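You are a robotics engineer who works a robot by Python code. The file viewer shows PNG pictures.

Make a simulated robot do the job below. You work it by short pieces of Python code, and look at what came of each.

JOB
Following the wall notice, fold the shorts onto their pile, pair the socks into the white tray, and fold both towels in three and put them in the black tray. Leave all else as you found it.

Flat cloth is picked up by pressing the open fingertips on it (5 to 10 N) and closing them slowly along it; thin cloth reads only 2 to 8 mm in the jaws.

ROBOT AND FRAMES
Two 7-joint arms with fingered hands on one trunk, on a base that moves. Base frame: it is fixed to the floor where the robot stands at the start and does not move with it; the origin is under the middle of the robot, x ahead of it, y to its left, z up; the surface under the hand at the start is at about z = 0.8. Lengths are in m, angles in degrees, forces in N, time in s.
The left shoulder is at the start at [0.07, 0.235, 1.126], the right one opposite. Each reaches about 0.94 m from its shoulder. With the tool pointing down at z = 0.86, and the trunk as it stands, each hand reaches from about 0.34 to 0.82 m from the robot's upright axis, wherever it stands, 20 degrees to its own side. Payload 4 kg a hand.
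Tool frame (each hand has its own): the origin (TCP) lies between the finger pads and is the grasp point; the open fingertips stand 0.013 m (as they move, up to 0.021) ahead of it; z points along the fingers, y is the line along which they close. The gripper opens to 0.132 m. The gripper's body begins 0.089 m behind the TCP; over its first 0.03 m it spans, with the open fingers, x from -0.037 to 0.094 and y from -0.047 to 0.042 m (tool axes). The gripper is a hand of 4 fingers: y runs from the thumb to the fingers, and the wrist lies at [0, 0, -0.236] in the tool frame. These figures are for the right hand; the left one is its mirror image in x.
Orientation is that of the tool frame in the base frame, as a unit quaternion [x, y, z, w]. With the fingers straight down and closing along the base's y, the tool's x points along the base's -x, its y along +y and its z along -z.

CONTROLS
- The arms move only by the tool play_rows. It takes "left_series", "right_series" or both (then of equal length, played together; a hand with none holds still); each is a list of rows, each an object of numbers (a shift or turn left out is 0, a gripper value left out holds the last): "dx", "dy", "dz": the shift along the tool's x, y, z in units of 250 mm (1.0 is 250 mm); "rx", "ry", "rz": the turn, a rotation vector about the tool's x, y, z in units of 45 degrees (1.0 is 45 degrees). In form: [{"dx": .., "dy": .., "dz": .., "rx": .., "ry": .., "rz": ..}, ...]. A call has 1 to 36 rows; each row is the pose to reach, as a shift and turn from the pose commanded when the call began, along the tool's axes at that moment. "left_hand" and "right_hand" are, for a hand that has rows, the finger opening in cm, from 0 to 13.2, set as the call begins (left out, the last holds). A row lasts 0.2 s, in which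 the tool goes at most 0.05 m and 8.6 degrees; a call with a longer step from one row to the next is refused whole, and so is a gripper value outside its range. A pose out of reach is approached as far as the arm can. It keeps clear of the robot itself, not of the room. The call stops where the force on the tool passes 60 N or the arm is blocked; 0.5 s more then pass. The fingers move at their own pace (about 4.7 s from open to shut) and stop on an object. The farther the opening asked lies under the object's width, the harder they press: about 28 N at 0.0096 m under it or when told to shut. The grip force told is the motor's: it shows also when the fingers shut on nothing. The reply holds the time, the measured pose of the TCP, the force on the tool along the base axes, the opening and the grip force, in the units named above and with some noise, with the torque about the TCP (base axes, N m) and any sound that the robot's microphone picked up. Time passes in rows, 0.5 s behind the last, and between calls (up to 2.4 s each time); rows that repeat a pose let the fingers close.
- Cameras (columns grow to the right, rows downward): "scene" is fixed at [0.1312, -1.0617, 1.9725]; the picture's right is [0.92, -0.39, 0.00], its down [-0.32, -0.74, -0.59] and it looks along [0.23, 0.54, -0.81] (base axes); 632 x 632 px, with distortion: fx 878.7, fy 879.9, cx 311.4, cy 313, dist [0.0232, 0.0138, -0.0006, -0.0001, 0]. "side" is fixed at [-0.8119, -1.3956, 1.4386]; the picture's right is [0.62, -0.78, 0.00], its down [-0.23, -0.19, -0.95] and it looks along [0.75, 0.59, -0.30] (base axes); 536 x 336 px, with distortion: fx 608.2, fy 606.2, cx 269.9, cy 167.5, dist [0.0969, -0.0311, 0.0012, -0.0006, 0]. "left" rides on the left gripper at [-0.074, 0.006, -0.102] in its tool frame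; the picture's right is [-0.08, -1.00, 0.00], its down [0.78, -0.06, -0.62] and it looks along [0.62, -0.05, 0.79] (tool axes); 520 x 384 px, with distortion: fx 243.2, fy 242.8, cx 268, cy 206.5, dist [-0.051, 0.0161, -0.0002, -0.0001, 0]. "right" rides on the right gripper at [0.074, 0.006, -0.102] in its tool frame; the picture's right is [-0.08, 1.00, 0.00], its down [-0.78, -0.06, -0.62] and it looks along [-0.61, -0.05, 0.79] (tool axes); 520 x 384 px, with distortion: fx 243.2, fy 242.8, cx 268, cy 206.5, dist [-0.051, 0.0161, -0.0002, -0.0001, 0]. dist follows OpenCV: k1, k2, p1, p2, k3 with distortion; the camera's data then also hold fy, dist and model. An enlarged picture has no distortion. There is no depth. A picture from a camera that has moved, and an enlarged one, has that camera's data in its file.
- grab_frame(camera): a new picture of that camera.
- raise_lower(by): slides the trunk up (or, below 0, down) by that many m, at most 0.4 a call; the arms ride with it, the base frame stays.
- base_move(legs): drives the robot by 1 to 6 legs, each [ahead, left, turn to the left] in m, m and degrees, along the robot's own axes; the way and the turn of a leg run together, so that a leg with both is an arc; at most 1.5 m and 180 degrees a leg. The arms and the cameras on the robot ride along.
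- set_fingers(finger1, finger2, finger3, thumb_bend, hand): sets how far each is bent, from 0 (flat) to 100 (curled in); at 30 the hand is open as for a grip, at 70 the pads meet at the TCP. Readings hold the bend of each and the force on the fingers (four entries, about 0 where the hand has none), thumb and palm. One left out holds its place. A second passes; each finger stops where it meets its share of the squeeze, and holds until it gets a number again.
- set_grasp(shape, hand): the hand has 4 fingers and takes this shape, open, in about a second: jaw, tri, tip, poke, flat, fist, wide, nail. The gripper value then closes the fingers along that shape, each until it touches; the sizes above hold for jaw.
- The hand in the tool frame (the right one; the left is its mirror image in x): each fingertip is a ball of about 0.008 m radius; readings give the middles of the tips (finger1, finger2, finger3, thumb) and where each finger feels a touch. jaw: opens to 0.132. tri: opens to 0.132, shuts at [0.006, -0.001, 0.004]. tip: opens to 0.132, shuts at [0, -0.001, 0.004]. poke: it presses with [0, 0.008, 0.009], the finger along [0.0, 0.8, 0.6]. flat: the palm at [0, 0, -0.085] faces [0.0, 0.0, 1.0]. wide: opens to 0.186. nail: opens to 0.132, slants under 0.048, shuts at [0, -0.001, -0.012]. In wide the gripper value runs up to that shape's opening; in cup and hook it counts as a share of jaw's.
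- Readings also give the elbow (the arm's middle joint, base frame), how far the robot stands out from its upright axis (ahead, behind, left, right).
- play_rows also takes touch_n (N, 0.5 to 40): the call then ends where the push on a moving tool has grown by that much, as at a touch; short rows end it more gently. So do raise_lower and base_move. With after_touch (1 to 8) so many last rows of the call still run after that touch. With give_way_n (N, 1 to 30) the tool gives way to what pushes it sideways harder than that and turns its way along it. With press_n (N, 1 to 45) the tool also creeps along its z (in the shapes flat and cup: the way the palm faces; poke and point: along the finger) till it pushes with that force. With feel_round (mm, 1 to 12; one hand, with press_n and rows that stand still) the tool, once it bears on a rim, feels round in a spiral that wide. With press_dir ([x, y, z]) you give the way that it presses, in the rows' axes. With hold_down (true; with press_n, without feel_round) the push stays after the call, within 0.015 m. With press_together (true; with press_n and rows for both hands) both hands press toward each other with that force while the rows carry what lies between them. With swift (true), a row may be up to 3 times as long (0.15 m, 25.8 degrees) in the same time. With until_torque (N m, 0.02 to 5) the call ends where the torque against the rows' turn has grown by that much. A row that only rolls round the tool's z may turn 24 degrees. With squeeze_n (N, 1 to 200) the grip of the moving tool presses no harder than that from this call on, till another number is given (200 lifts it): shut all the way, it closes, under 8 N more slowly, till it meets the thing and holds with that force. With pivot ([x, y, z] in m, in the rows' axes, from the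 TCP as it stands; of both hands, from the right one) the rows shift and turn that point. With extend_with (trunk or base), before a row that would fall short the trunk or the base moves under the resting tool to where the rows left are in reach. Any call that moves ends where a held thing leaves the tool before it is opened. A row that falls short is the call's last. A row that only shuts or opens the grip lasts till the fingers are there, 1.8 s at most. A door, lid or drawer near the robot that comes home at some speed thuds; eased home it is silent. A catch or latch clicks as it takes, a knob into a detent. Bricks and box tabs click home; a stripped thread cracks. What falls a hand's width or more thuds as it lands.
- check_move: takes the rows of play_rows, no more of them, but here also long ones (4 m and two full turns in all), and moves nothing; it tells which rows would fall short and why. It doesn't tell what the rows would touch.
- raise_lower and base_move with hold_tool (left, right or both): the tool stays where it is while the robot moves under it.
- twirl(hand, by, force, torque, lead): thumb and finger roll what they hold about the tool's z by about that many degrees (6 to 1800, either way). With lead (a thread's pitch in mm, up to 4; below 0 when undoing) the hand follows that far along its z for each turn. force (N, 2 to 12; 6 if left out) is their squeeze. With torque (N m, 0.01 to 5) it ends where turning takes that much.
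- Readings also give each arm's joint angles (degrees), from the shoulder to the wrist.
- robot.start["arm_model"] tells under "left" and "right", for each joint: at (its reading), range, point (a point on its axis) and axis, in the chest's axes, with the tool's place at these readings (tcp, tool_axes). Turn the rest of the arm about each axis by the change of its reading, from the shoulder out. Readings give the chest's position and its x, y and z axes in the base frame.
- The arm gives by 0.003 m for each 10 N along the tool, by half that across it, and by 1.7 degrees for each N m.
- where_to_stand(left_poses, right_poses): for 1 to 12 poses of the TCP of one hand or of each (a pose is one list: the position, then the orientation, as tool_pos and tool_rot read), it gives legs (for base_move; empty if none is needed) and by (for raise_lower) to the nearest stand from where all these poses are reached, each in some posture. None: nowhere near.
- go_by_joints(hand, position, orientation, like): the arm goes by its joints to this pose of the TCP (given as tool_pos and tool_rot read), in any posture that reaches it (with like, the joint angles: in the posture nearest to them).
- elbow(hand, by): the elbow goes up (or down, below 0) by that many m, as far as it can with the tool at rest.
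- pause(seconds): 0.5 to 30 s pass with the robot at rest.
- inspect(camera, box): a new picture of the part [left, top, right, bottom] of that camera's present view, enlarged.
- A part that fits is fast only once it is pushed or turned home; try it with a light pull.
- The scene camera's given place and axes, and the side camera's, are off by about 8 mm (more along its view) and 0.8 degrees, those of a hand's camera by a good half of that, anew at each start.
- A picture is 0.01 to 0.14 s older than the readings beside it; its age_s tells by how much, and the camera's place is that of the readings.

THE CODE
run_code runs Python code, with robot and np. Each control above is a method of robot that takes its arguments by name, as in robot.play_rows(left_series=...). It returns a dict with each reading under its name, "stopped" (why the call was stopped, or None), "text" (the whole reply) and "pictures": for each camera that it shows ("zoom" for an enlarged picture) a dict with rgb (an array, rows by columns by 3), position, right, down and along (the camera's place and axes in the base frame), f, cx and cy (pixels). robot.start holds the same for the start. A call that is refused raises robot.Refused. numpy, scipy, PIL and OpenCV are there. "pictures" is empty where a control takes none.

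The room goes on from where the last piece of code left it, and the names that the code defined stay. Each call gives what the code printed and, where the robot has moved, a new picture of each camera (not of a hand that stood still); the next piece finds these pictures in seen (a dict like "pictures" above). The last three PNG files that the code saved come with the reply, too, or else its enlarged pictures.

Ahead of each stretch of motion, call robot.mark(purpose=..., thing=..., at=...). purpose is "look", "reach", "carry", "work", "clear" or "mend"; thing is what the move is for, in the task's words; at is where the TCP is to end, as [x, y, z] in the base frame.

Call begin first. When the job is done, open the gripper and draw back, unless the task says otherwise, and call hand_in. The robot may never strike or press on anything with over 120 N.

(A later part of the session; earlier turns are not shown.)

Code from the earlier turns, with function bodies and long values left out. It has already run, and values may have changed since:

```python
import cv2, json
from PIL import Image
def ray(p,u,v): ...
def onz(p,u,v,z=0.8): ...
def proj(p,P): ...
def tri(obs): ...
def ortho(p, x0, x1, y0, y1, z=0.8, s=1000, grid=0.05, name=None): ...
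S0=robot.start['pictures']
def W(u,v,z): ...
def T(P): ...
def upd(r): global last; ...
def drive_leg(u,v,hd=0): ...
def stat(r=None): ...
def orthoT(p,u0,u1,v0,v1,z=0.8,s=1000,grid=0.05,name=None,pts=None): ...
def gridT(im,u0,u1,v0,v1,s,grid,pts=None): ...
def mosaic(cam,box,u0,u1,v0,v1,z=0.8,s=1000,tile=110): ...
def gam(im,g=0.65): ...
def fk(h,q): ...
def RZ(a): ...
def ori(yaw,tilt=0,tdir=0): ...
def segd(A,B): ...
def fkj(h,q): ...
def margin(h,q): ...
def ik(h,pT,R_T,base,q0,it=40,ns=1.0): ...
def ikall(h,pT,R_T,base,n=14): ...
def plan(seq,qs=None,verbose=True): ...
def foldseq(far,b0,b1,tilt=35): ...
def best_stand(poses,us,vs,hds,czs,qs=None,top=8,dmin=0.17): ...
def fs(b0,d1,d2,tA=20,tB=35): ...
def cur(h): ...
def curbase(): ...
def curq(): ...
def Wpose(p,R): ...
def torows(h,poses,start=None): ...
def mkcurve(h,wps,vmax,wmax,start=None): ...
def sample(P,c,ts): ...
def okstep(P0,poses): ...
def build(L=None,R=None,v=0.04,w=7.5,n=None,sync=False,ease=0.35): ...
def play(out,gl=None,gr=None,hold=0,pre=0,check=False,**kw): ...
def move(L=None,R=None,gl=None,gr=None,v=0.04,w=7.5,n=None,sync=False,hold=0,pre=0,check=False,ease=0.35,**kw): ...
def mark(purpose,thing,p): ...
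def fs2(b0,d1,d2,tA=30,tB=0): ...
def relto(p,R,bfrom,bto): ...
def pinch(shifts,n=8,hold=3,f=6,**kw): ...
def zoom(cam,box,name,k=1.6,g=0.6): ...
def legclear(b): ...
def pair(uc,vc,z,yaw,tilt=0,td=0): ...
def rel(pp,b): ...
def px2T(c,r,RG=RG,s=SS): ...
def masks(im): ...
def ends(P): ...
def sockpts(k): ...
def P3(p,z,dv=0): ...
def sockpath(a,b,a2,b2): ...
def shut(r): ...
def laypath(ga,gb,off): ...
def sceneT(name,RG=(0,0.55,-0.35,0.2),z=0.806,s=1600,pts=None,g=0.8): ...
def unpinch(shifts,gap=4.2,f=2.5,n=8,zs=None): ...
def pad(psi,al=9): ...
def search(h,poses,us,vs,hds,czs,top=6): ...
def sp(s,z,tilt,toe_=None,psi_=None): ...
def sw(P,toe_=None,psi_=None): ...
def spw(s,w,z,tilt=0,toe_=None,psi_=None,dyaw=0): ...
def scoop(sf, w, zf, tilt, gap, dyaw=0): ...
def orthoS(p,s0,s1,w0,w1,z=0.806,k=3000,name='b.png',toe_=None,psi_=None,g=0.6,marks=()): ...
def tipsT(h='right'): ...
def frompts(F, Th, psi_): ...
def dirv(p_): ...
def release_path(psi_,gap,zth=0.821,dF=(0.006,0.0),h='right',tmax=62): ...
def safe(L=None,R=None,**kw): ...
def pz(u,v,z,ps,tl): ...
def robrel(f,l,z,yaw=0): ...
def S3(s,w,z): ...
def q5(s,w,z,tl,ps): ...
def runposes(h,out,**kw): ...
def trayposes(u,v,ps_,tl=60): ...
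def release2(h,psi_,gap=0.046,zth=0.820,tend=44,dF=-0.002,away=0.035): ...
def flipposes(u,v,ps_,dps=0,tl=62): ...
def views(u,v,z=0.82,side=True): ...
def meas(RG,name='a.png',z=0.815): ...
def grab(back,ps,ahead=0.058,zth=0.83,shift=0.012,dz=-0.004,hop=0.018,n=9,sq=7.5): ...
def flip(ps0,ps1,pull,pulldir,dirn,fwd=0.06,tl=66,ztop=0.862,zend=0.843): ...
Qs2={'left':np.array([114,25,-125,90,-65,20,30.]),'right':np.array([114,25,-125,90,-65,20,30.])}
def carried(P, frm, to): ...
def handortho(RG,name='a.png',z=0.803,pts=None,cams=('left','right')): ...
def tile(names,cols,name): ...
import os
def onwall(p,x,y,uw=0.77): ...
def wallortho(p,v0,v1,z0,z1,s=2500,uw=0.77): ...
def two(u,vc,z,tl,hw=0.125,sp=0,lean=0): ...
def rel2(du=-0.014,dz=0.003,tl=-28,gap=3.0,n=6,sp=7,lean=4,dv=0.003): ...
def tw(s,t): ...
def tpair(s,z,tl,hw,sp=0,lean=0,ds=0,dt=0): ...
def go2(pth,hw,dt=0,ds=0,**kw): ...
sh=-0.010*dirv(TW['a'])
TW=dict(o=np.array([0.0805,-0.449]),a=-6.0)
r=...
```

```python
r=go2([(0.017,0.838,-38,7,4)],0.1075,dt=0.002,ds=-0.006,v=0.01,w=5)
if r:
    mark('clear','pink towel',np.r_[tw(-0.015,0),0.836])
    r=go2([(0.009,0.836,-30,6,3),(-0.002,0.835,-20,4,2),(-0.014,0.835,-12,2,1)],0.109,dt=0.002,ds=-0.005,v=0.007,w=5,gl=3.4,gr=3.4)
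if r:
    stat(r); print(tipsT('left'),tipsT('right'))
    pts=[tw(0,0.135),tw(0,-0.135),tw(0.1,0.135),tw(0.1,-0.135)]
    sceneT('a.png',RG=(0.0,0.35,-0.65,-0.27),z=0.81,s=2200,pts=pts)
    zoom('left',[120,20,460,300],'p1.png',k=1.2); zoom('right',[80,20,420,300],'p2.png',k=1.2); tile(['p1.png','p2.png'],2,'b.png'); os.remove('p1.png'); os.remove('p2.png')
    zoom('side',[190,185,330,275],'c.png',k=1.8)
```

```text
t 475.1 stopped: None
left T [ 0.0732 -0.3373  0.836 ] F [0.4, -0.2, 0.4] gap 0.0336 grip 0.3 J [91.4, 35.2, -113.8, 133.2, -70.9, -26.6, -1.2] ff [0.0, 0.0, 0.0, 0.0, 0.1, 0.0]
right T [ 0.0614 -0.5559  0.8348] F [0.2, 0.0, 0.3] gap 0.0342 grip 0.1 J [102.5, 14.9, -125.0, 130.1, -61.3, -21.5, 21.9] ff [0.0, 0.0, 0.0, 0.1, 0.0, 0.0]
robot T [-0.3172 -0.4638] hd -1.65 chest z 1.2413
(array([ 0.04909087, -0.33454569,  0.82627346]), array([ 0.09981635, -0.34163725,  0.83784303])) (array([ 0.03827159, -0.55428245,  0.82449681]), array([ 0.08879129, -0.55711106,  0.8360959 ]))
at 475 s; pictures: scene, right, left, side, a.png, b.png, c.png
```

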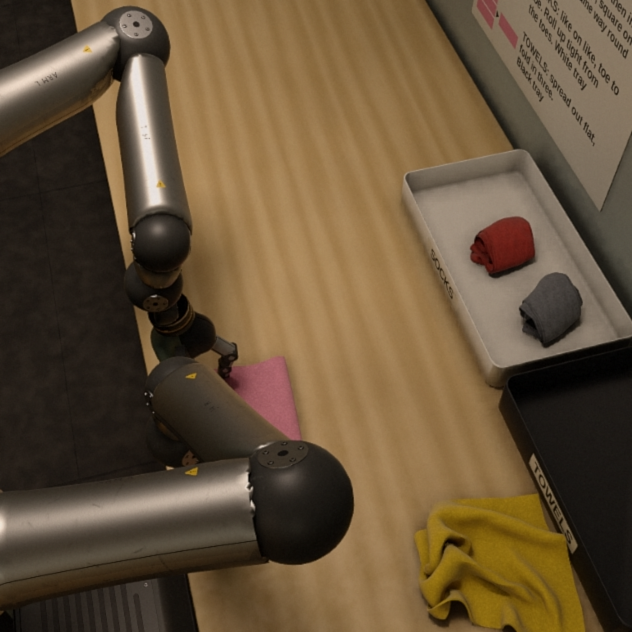

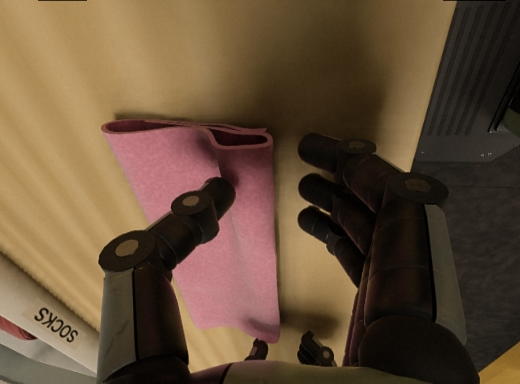

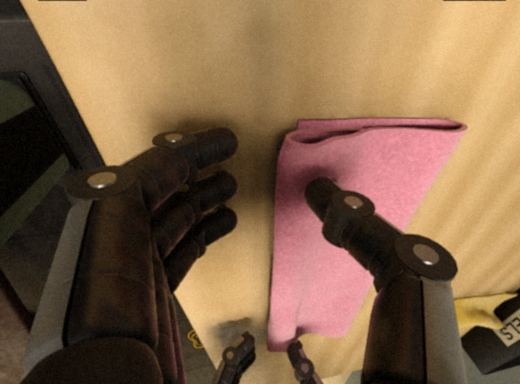

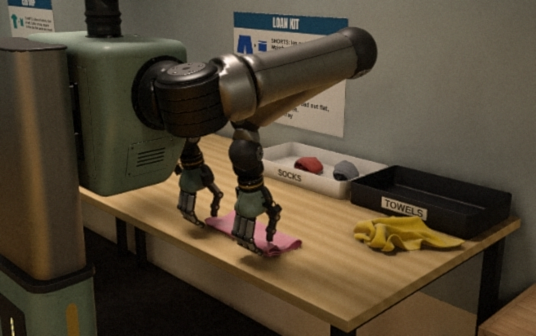

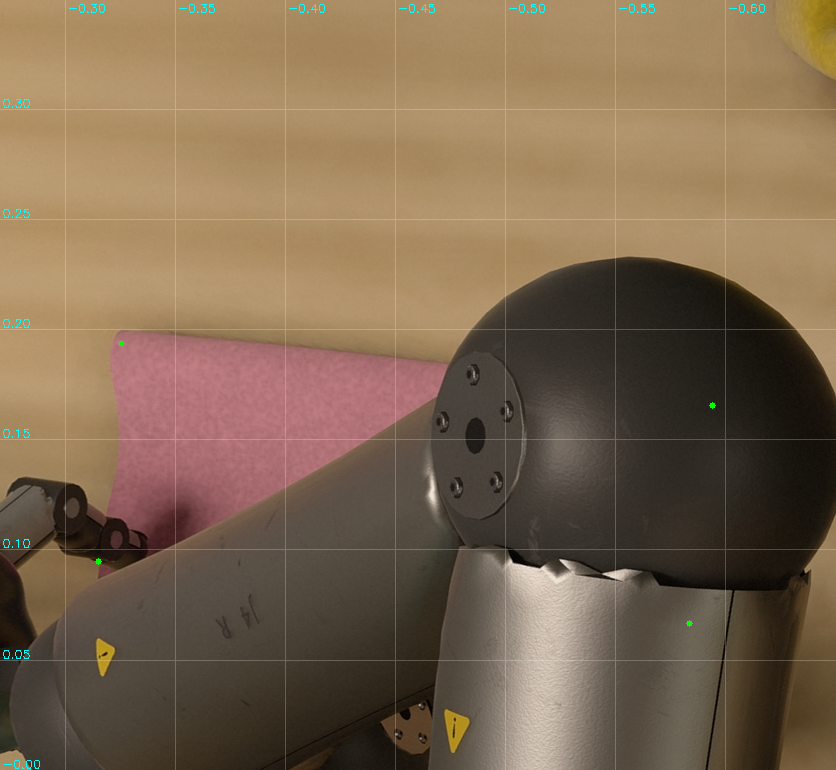

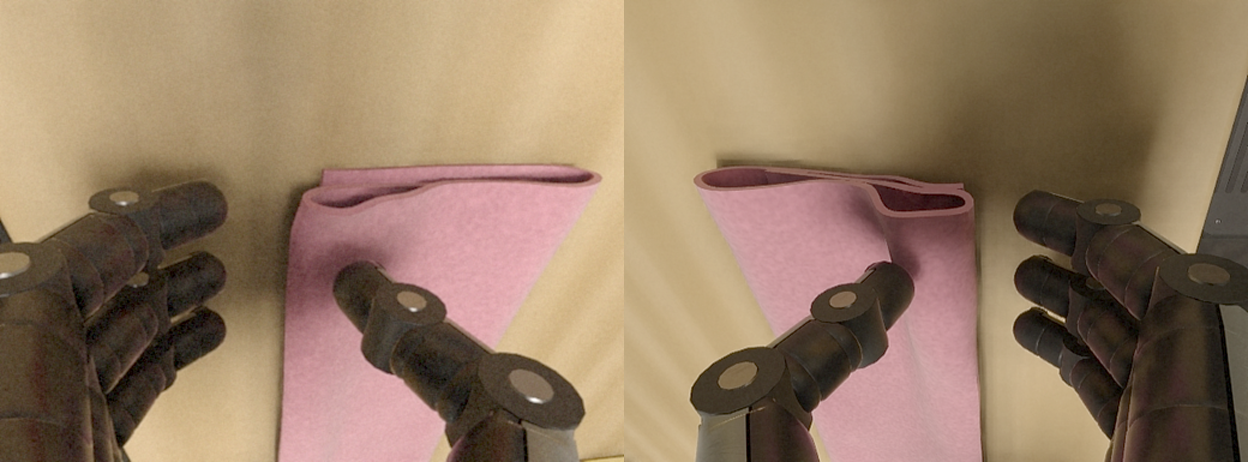

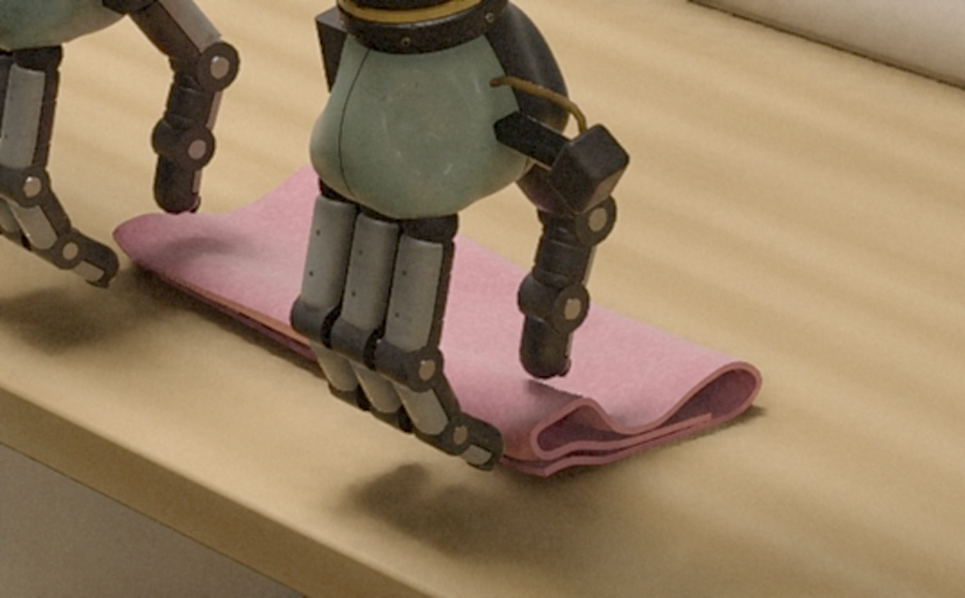

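```python
mark('reach','pink towel',np.r_[tw(0.089,0),0.82])
r=go2([(-0.008,0.852,-8,1,0),(0.07,0.858,4,0,0),(0.091,0.842,6,0,0),(0.090,0.8235,6,0,0)],0.105,dt=0.002,v=0.025,gl=4.2,gr=4.2)
r=play({h:[cur(h)]*4 for h in('left','right')},press_n=5)
stat(r)
zoom('left',[120,40,420,270],'p1.png',k=1.0); zoom('right',[120,40,420,270],'p2.png',k=1.0)
sh=-0.008*dirv(TW['a'])
r=pinch({'left':sh,'right':sh},n=8,hold=2,f=4.5,squeeze_n=7)
stat(r); print(shut(r))
zoom('left',[120,40,420,270],'q1.png',k=1.0); zoom('right',[120,40,420,270],'q2.png',k=1.0)
tile(['p1.png','p2.png','q1.png','q2.png'],2,'a.png')
for n in ['p1.png','p2.png','q1.png','q2.png']: os.remove(n)
zoom('side',[190,185,330,275],'c.png',k=1.8)
```

```text
t 478.0 stopped: None
left T [ 0.1806 -0.3526  0.8173] F [0.7, 0.3, 2.4] gap 0.0412 grip 0.1 J [93.1, 24.3, -114.8, 95.9, -68.5, 5.3, -23.7] ff [0.0, 0.1, 0.1, 0.1, 0.1, 0.0]
right T [ 0.1585 -0.5613  0.8176] F [0.4, -0.2, 3.1] gap 0.0418 grip 0.1 J [99.9, 16.5, -124.8, 98.6, -57.6, 10.7, -4.5] ff [0.0, 0.0, 0.0, 0.0, 0.5, 0.1]
robot T [-0.3172 -0.4638] hd -1.65 chest z 1.2404
t 480.5 stopped: None
left T [ 0.1716 -0.3519  0.8195] F [-1.8, 0.1, 5.8] gap 0.0 grip 7.5 J [93.1, 25.0, -114.5, 97.8, -68.7, 4.8, -22.7] ff [0.0, 0.0, 0.1, 0.1, 0.1, 0.0]
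right T [ 0.1492 -0.5599  0.8205] F [-1.3, 1.1, 5.9] gap 0.0 grip 6.6 J [100.1, 17.0, -124.4, 100.4, -57.9, 10.0, -3.4] ff [0.0, 0.1, 0.0, 0.1, 0.0, 0.0]
robot T [-0.3172 -0.4638] hd -1.65 chest z 1.2406
{'left': 0.0246, 'right': 0.0204}
at 481 s; pictures: scene, right, left, side, a.png, c.png
```

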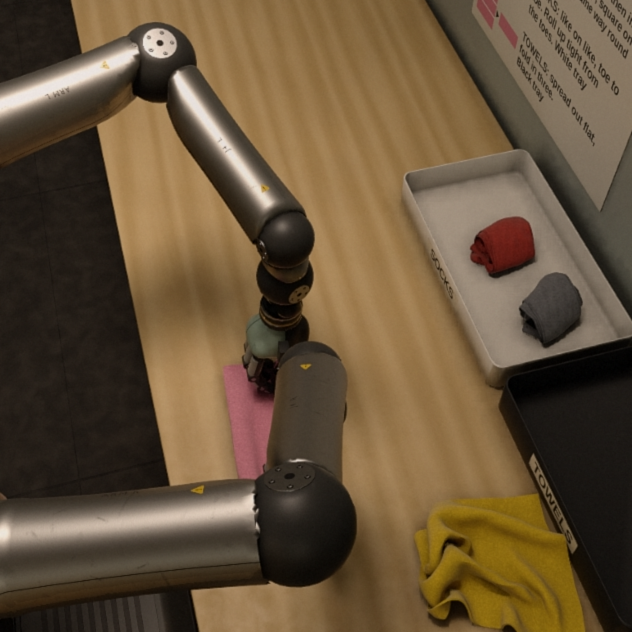

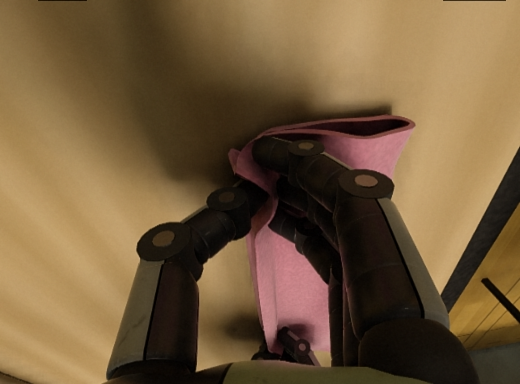

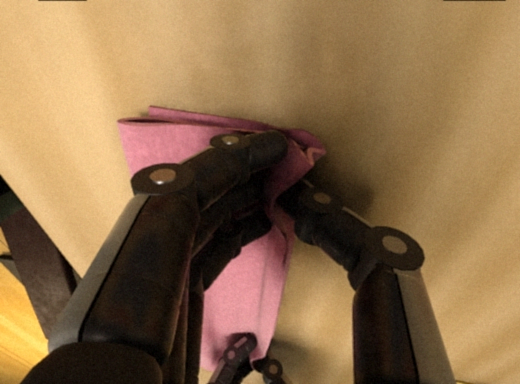

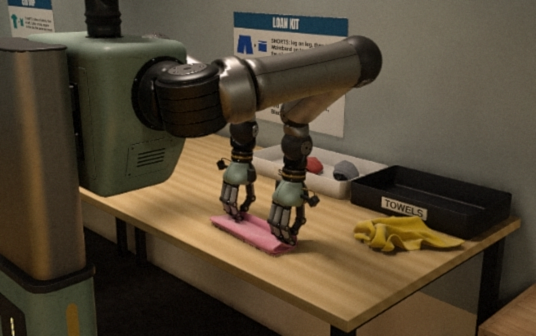

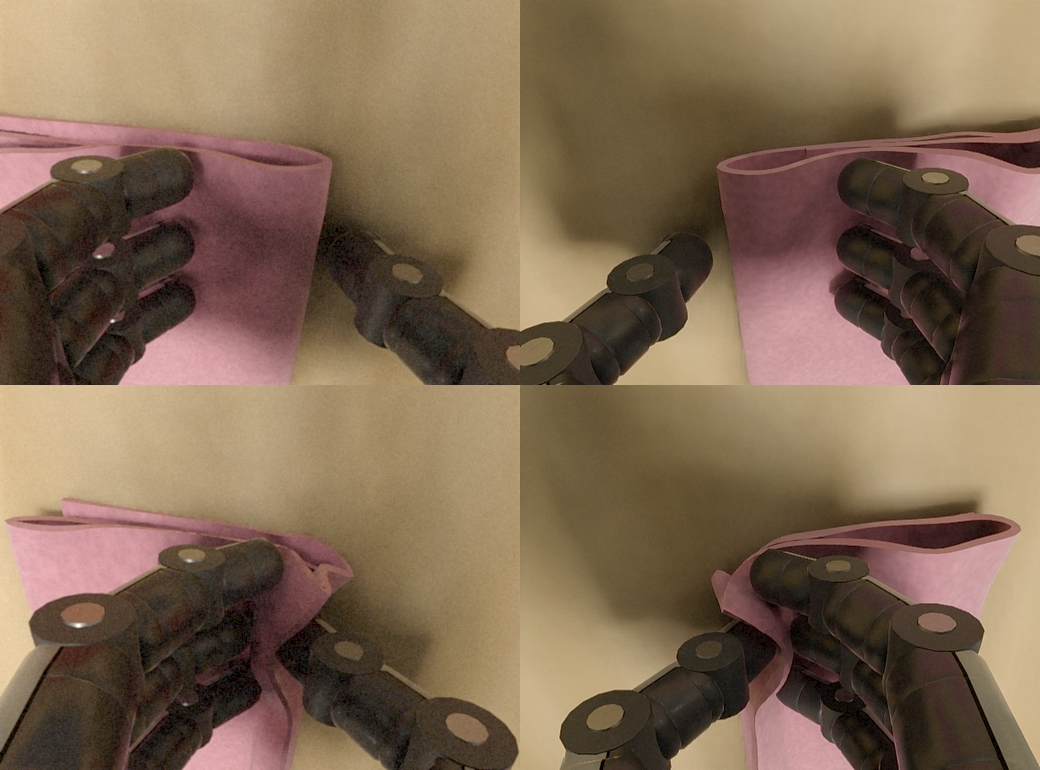

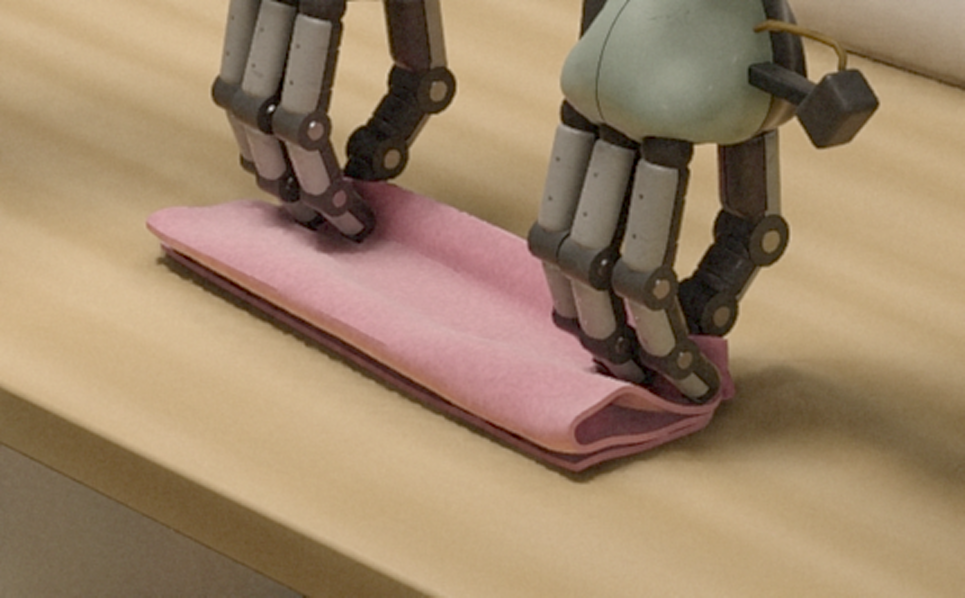

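```python
S2=(-0.14,-0.525,-3); bc=tuple(float(x) for x in curbase()[:3])
a1=tpair(0.078,0.845,0,0.105,dt=0.002); a2=tpair(0.085,0.93,-12,0.105,dt=0.002)
H=two(0.65,-0.665,1.01,-32,0.105); Hc=[carried(P,S2,bc) for P in H]; print(Hc[0][0],Hc[1][0])
mark('carry','pink towel',np.array([0.645,-0.665,0.838]))
r=safe([a1[0],a2[0]],[a1[1],a2[1]],v=0.022,sync=True)
print(shut(r))
zoom('side',[190,150,330,275],'p1.png',k=1.5)
if min(shut(r).values())>0.018:
    r=safe([Hc[0]],[Hc[1]],v=0.035,sync=True)
    if r: r=upd(robot.base_move(legs=[drive_leg(*S2)]))
stat(r); print(shut(r))
zoom('left',[60,0,460,300],'p2.png',k=1.2); zoom('right',[60,0,460,300],'p3.png',k=1.2); tile(['p2.png','p3.png'],2,'b.png'); os.remove('p2.png'); os.remove('p3.png')
zoom('side',[340,90,520,230],'c.png',k=1.8)
```

```text
[ 0.47808044 -0.481466    1.01      ] [ 0.48302799 -0.69140771  1.01      ]
{'left': 0.0196, 'right': 0.02}
t 488.8 stopped: None
left T [ 0.6565 -0.5618  1.0087] F [0.0, -1.6, 0.7] gap 0.0 grip 6.8 J [103.0, -4.9, -114.0, 45.7, -62.4, 0.0, -32.6] ff [0.0, 0.0, 0.0, 0.0, 0.0, 0.1]
right T [ 0.6551 -0.7728  1.0101] F [0.3, 0.6, 0.2] gap 0.0 grip 7.0 J [110.6, 22.1, -125.2, 67.4, -48.4, 4.6, -42.0] ff [0.0, 0.0, 0.0, 0.0, 0.0, 0.0]
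robot T [-0.1387 -0.5253] hd -2.95 chest z 1.2394
{'left': 0.0196, 'right': 0.02}
at 490 s; pictures: scene, right, left, side, p1.png, b.png, c.png
```

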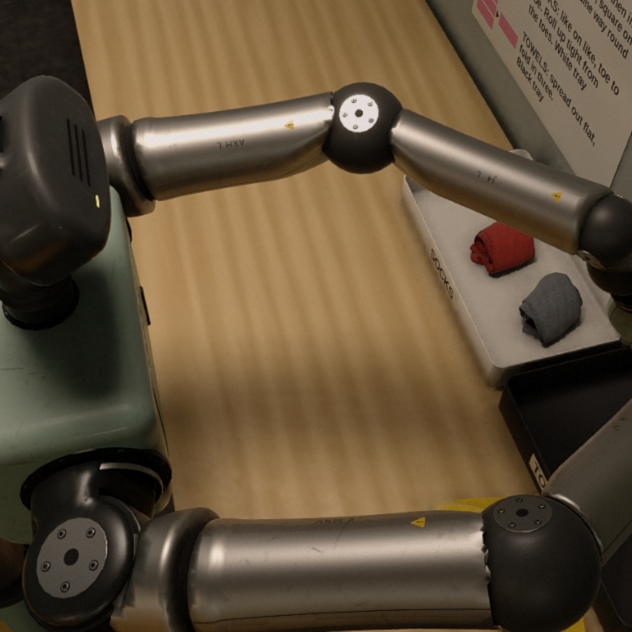

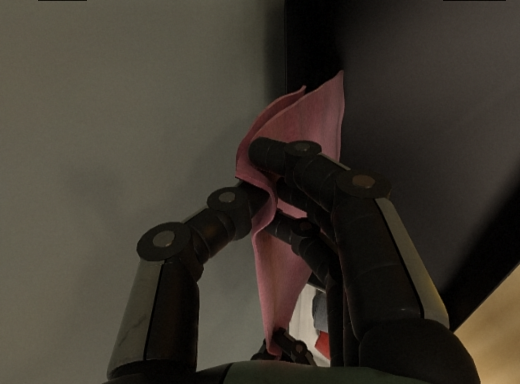

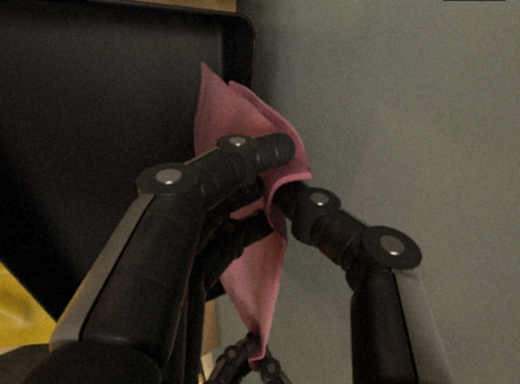

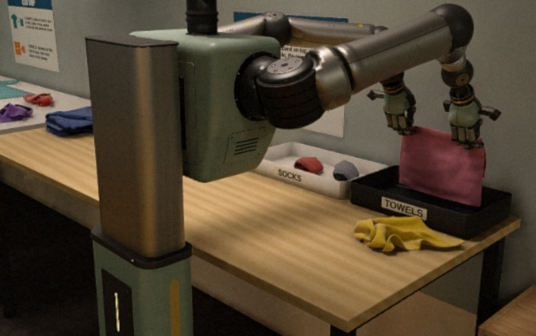

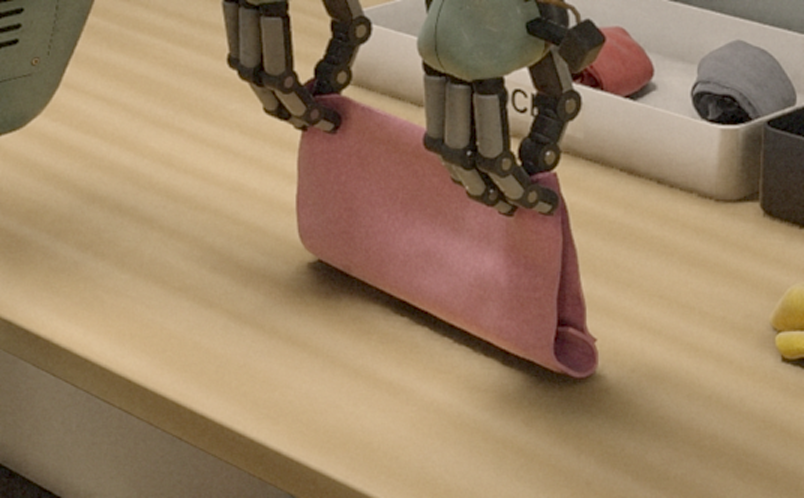

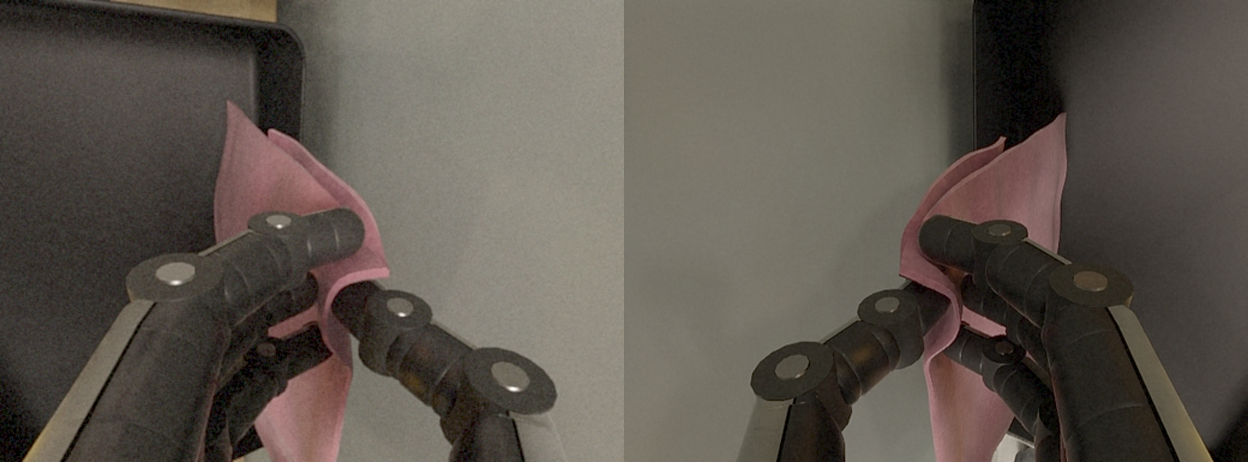

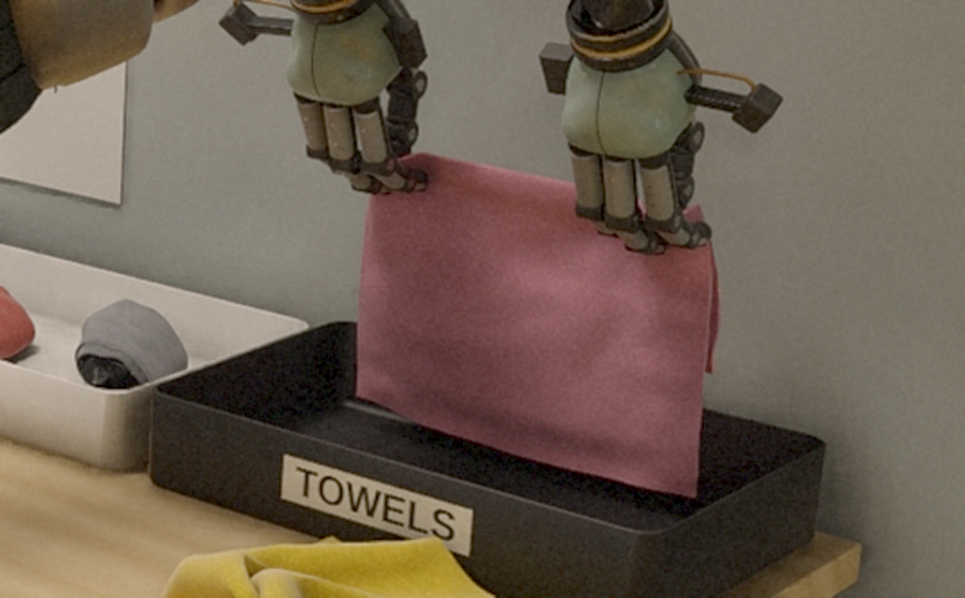

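```python
pL=robot.grab_frame(camera='left')['pictures']['left']; pR=robot.grab_frame(camera='right')['pictures']['right']
ims=[]
for z in (0.803,0.87):
    ims.append(np.hstack([gridT(gam(orthoT(p,0.42,0.8,-0.95,-0.43,z,1100),0.45),0.42,0.8,-0.95,-0.43,1100,0.05,None) for p in (pL,pR,S0['scene'])]))
Image.fromarray(np.vstack(ims)).save('a.png')
zs=robot.inspect(camera='side',box=[340,90,520,230])['pictures']['zoom']
zl=robot.inspect(camera='left',box=[60,0,460,300])['pictures']['zoom']; zr=robot.inspect(camera='right',box=[60,0,460,300])['pictures']['zoom']
for nm,o in [('F1 left',[(zs,357/1.8,396/1.8),(zl,228/1.2,101/1.2)]),('F1 right',[(zs,696/1.8,497/1.8),(zr,(1066-624)/1.2,113/1.2)]),('N right',[(zs,712/1.8,373/1.8),(zr,(1003-624)/1.2,138/1.2)])]:
    X,e=tri(o); print(nm,T(X).round(3),np.round(e,4))
print(T(tri([(zs,652/1.8,245/1.8),(pR,283,190)])[0]), tipsT('right'))
```

```text
F1 left [ 0.69  -0.521  0.823] [0.0047 0.0047]
F1 right [ 0.676 -0.796  0.82 ] [0.0062 0.0062]
N right [ 0.681 -0.797  0.905] [0.0077 0.0077]
[ 0.66170788 -0.75321977  0.98406664] (array([ 0.64853179, -0.77271065,  0.99819492]), array([ 0.66394451, -0.77242126,  1.01089352]))
at 490 s; pictures: a.png
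```

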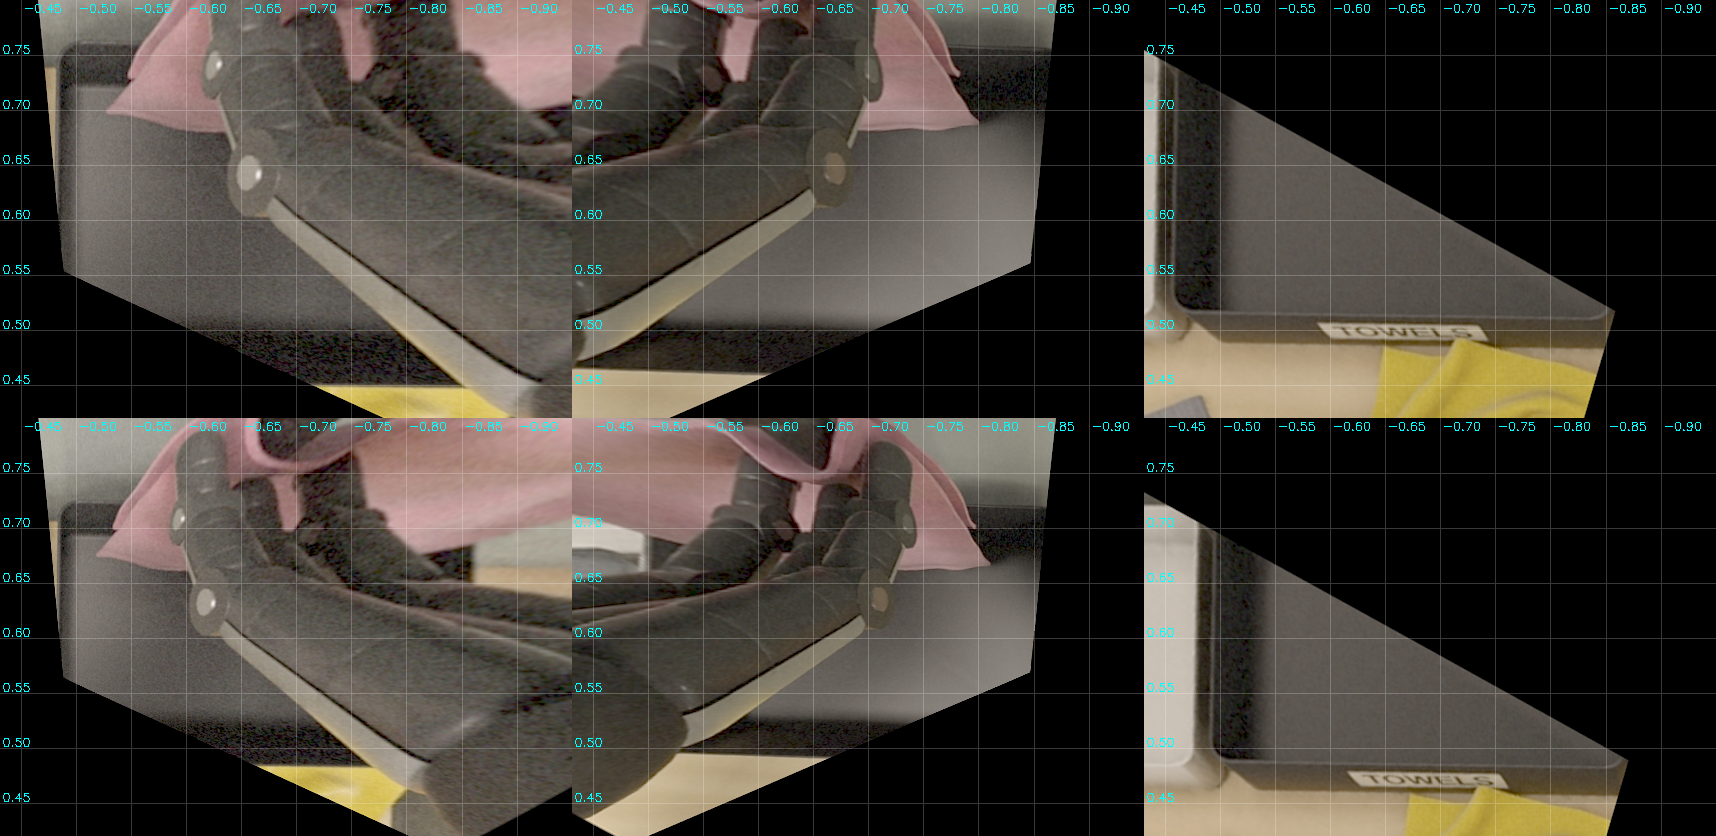

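```python
TW=dict(o=np.array([0.0,-0.667]),a=0.0)
mark('mend','pink towel',np.array([0.622,-0.667,0.84]))
r=go2([(0.60,1.008,-30,0,0),(0.562,1.002,-28,0,0)],0.1055,v=0.016,hold=2)
if r: r=go2([(0.585,0.982,-28,0,0),(0.632,0.946,-28,0,0),(0.680,0.906,-30,0,0)],0.1055,v=0.016)
def trayviews(RG=(0.48,0.76,-0.88,-0.47),z=0.806):
    ims=[]
    for c in('left','right'):
        zz=robot.inspect(camera=c,box=[60,0,460,300])['pictures']['zoom']
        ims.append(cv2.resize(gam(zz['rgb'],0.55),None,fx=1.3,fy=1.3,interpolation=cv2.INTER_CUBIC))
    Image.fromarray(np.hstack(ims)).save('b.png')
    ims=[]
    for c in('left','right'):
        p=robot.grab_frame(camera=c)['pictures'][c]
        ims.append(gridT(gam(orthoT(p,*RG,z,1700),0.5),*RG,1700,0.05,None))
    Image.fromarray(np.hstack(ims)).save('a.png')
    zoom('side',[340,110,520,230],'c.png',k=1.8)
if r:
    stat(r); print(shut(r)); trayviews()
```

```text
t 495.1 stopped: None
left T [ 0.6837 -0.5628  0.9052] F [0.6, -1.4, 0.7] gap 0.0 grip 6.8 J [88.0, -19.5, -137.7, 14.9, -50.2, 20.0, -32.6] ff [0.1, 0.0, 0.0, 0.0, 0.0, 0.0]
right T [ 0.6801 -0.774   0.9053] F [0.3, 0.5, 0.5] gap 0.0 grip 7.0 J [97.7, 15.5, -127.6, 51.4, -41.6, 7.3, -46.2] ff [0.1, 0.0, 0.0, 0.0, 0.0, 0.0]
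robot T [-0.1388 -0.5253] hd -2.95 chest z 1.2395
{'left': 0.0196, 'right': 0.02}
at 495 s; pictures: scene, right, left, side, b.png, a.png, c.png
```

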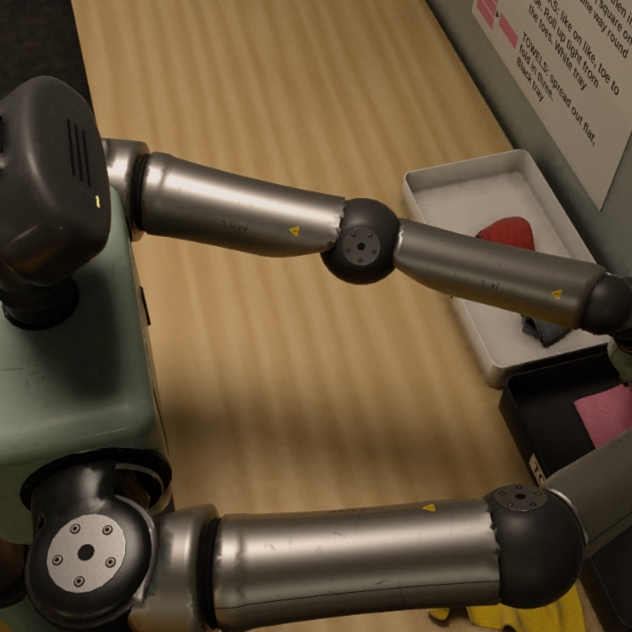

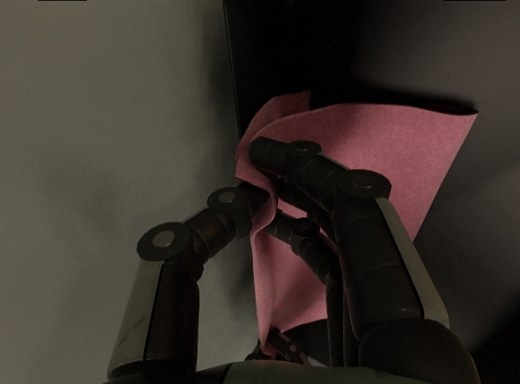

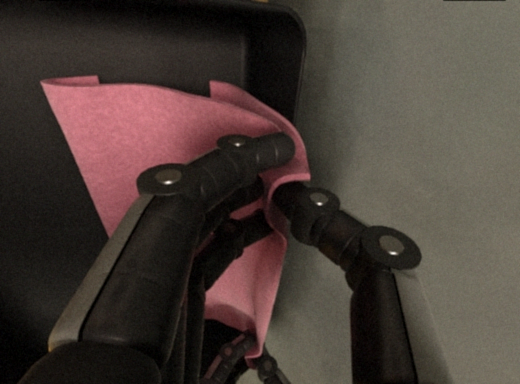

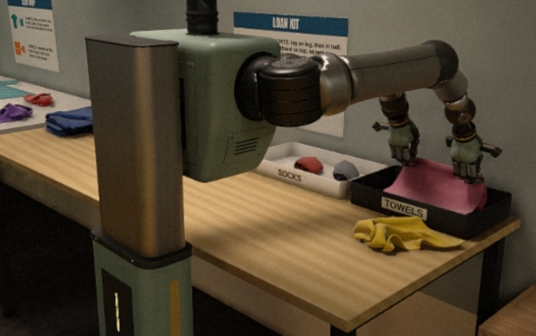

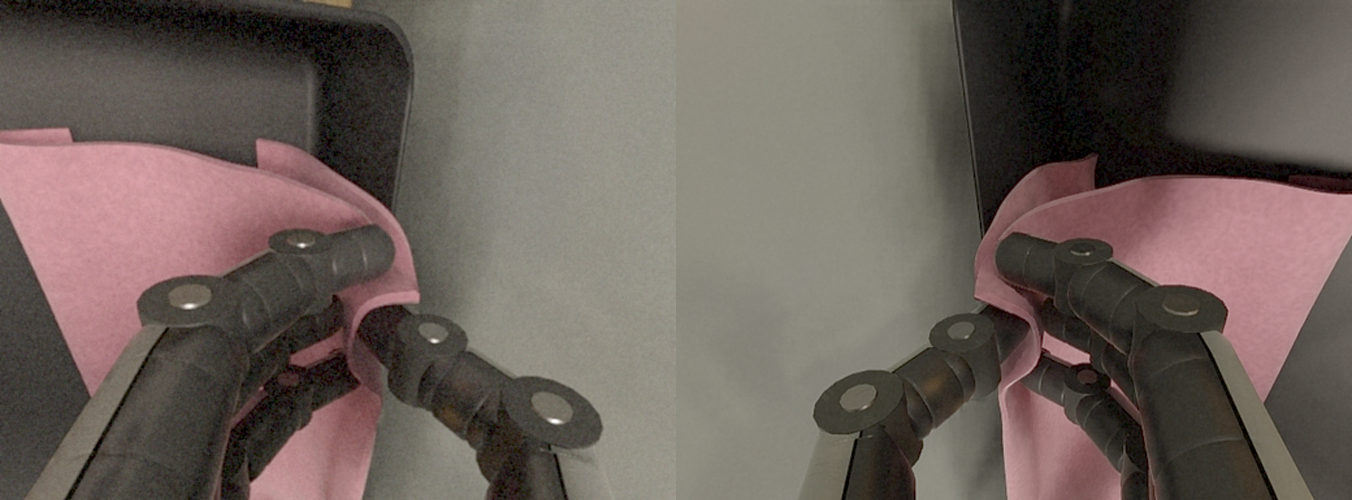

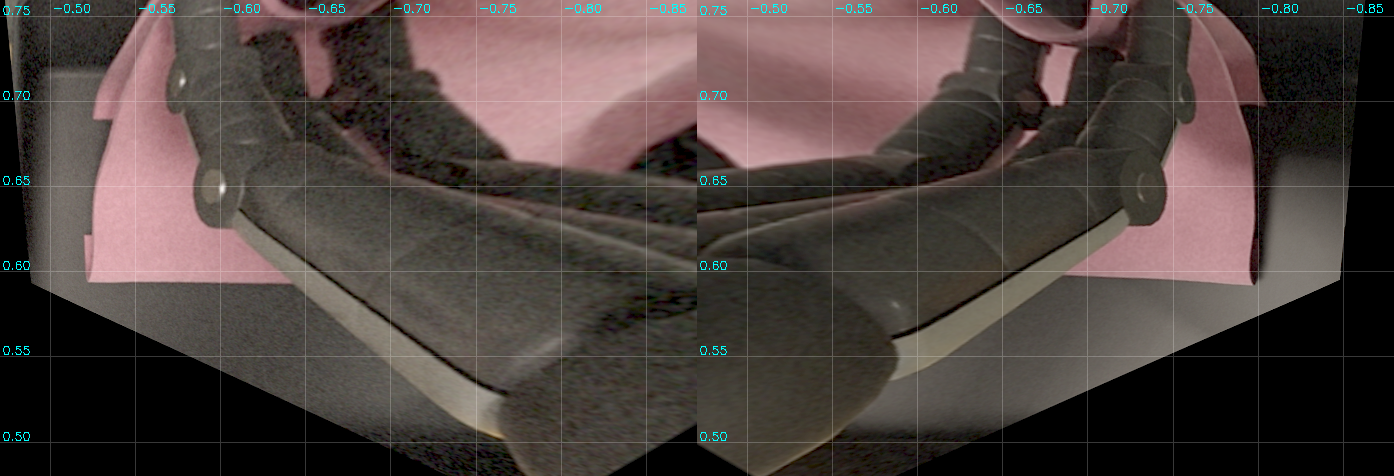

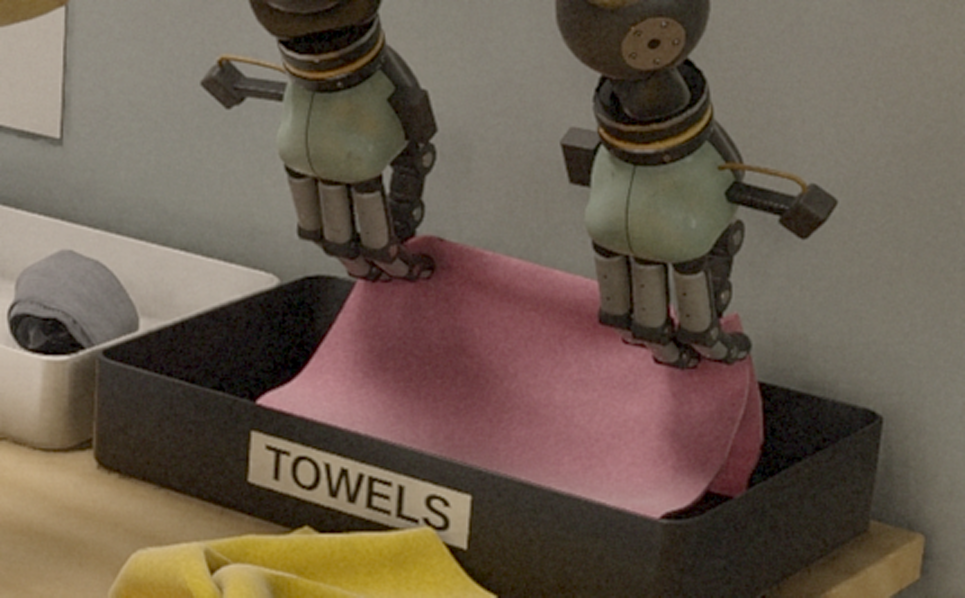

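```python
for b_ in [(-0.139,-0.525,-3,1.24),(-0.139,-0.525,-3,1.13),(-0.10,-0.52,-6,1.24),(-0.10,-0.52,-6,1.15)]:
    s=''
    for tl in (-15,-8,0,6):
        P=tpair(0.60,0.838,tl,0.1055)
        w,d_=plan([(b_,P[0],P[1])],qs=Qs2,verbose=False); s+=' tl%d:%.0f'%(tl,w)
    print(b_,s)
```

```text
(-0.139, -0.525, -3, 1.24)  tl-15:2 tl-8:-27 tl0:-62 tl6:-90
(-0.139, -0.525, -3, 1.13)  tl-15:8 tl-8:-17 tl0:-53 tl6:-76
(-0.1, -0.52, -6, 1.24)  tl-15:20 tl-8:13 tl0:-17 tl6:-44
(-0.1, -0.52, -6, 1.15)  tl-15:22 tl-8:16 tl0:-8 tl6:-37
at 495 s; pictures: none, as the robot has not moved
```

```python
S3=(-0.082,-0.512,-6)
r=upd(robot.base_move(legs=[drive_leg(*S3)],hold_tool='both'))
stat(r)
r=go2([(0.645,0.930,-27,0,0),(0.585,0.932,-22,0,0),(0.525,0.918,-16,0,0)],0.1055,v=0.018)
if r:
    stat(r); print(shut(r)); trayviews()
```

```text
t 497.6 stopped: None
left T [ 0.679  -0.5636  0.9051] F [0.3, -2.5, 1.0] gap 0.0 grip 7.2 J [96.1, 0.7, -116.5, 56.9, -57.9, -8.5, -24.5] ff [0.0, 0.0, 0.1, 0.0, 0.0, 0.1]
right T [ 0.6774 -0.7758  0.9051] F [0.7, 1.7, 0.5] gap 0.0 grip 7.0 J [101.1, 21.0, -125.6, 68.2, -42.5, -0.7, -43.1] ff [0.0, 0.0, 0.0, 0.0, 0.0, 0.0]
robot T [-0.0836 -0.5138] hd -5.95 chest z 1.2396
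t 500.1 stopped: None
left T [ 0.5239 -0.5621  0.9189] F [0.1, -2.8, 0.4] gap 0.0 grip 6.9 J [99.5, 9.2, -107.0, 85.1, -73.0, -5.5, -8.0] ff [0.0, 0.0, 0.0, 0.0, 0.0, 0.1]
right T [ 0.5243 -0.7723  0.9184] F [0.6, 2.7, 0.4] gap 0.0 grip 6.4 J [109.6, 32.4, -123.6, 96.0, -56.4, 0.5, -33.4] ff [0.1, 0.0, 0.0, 0.1, 0.0, 0.1]
robot T [-0.0836 -0.5137] hd -5.95 chest z 1.2404
{'left': 0.0196, 'right': 0.0196}
at 500 s; pictures: scene, right, left, side, b.png, a.png, c.png
```

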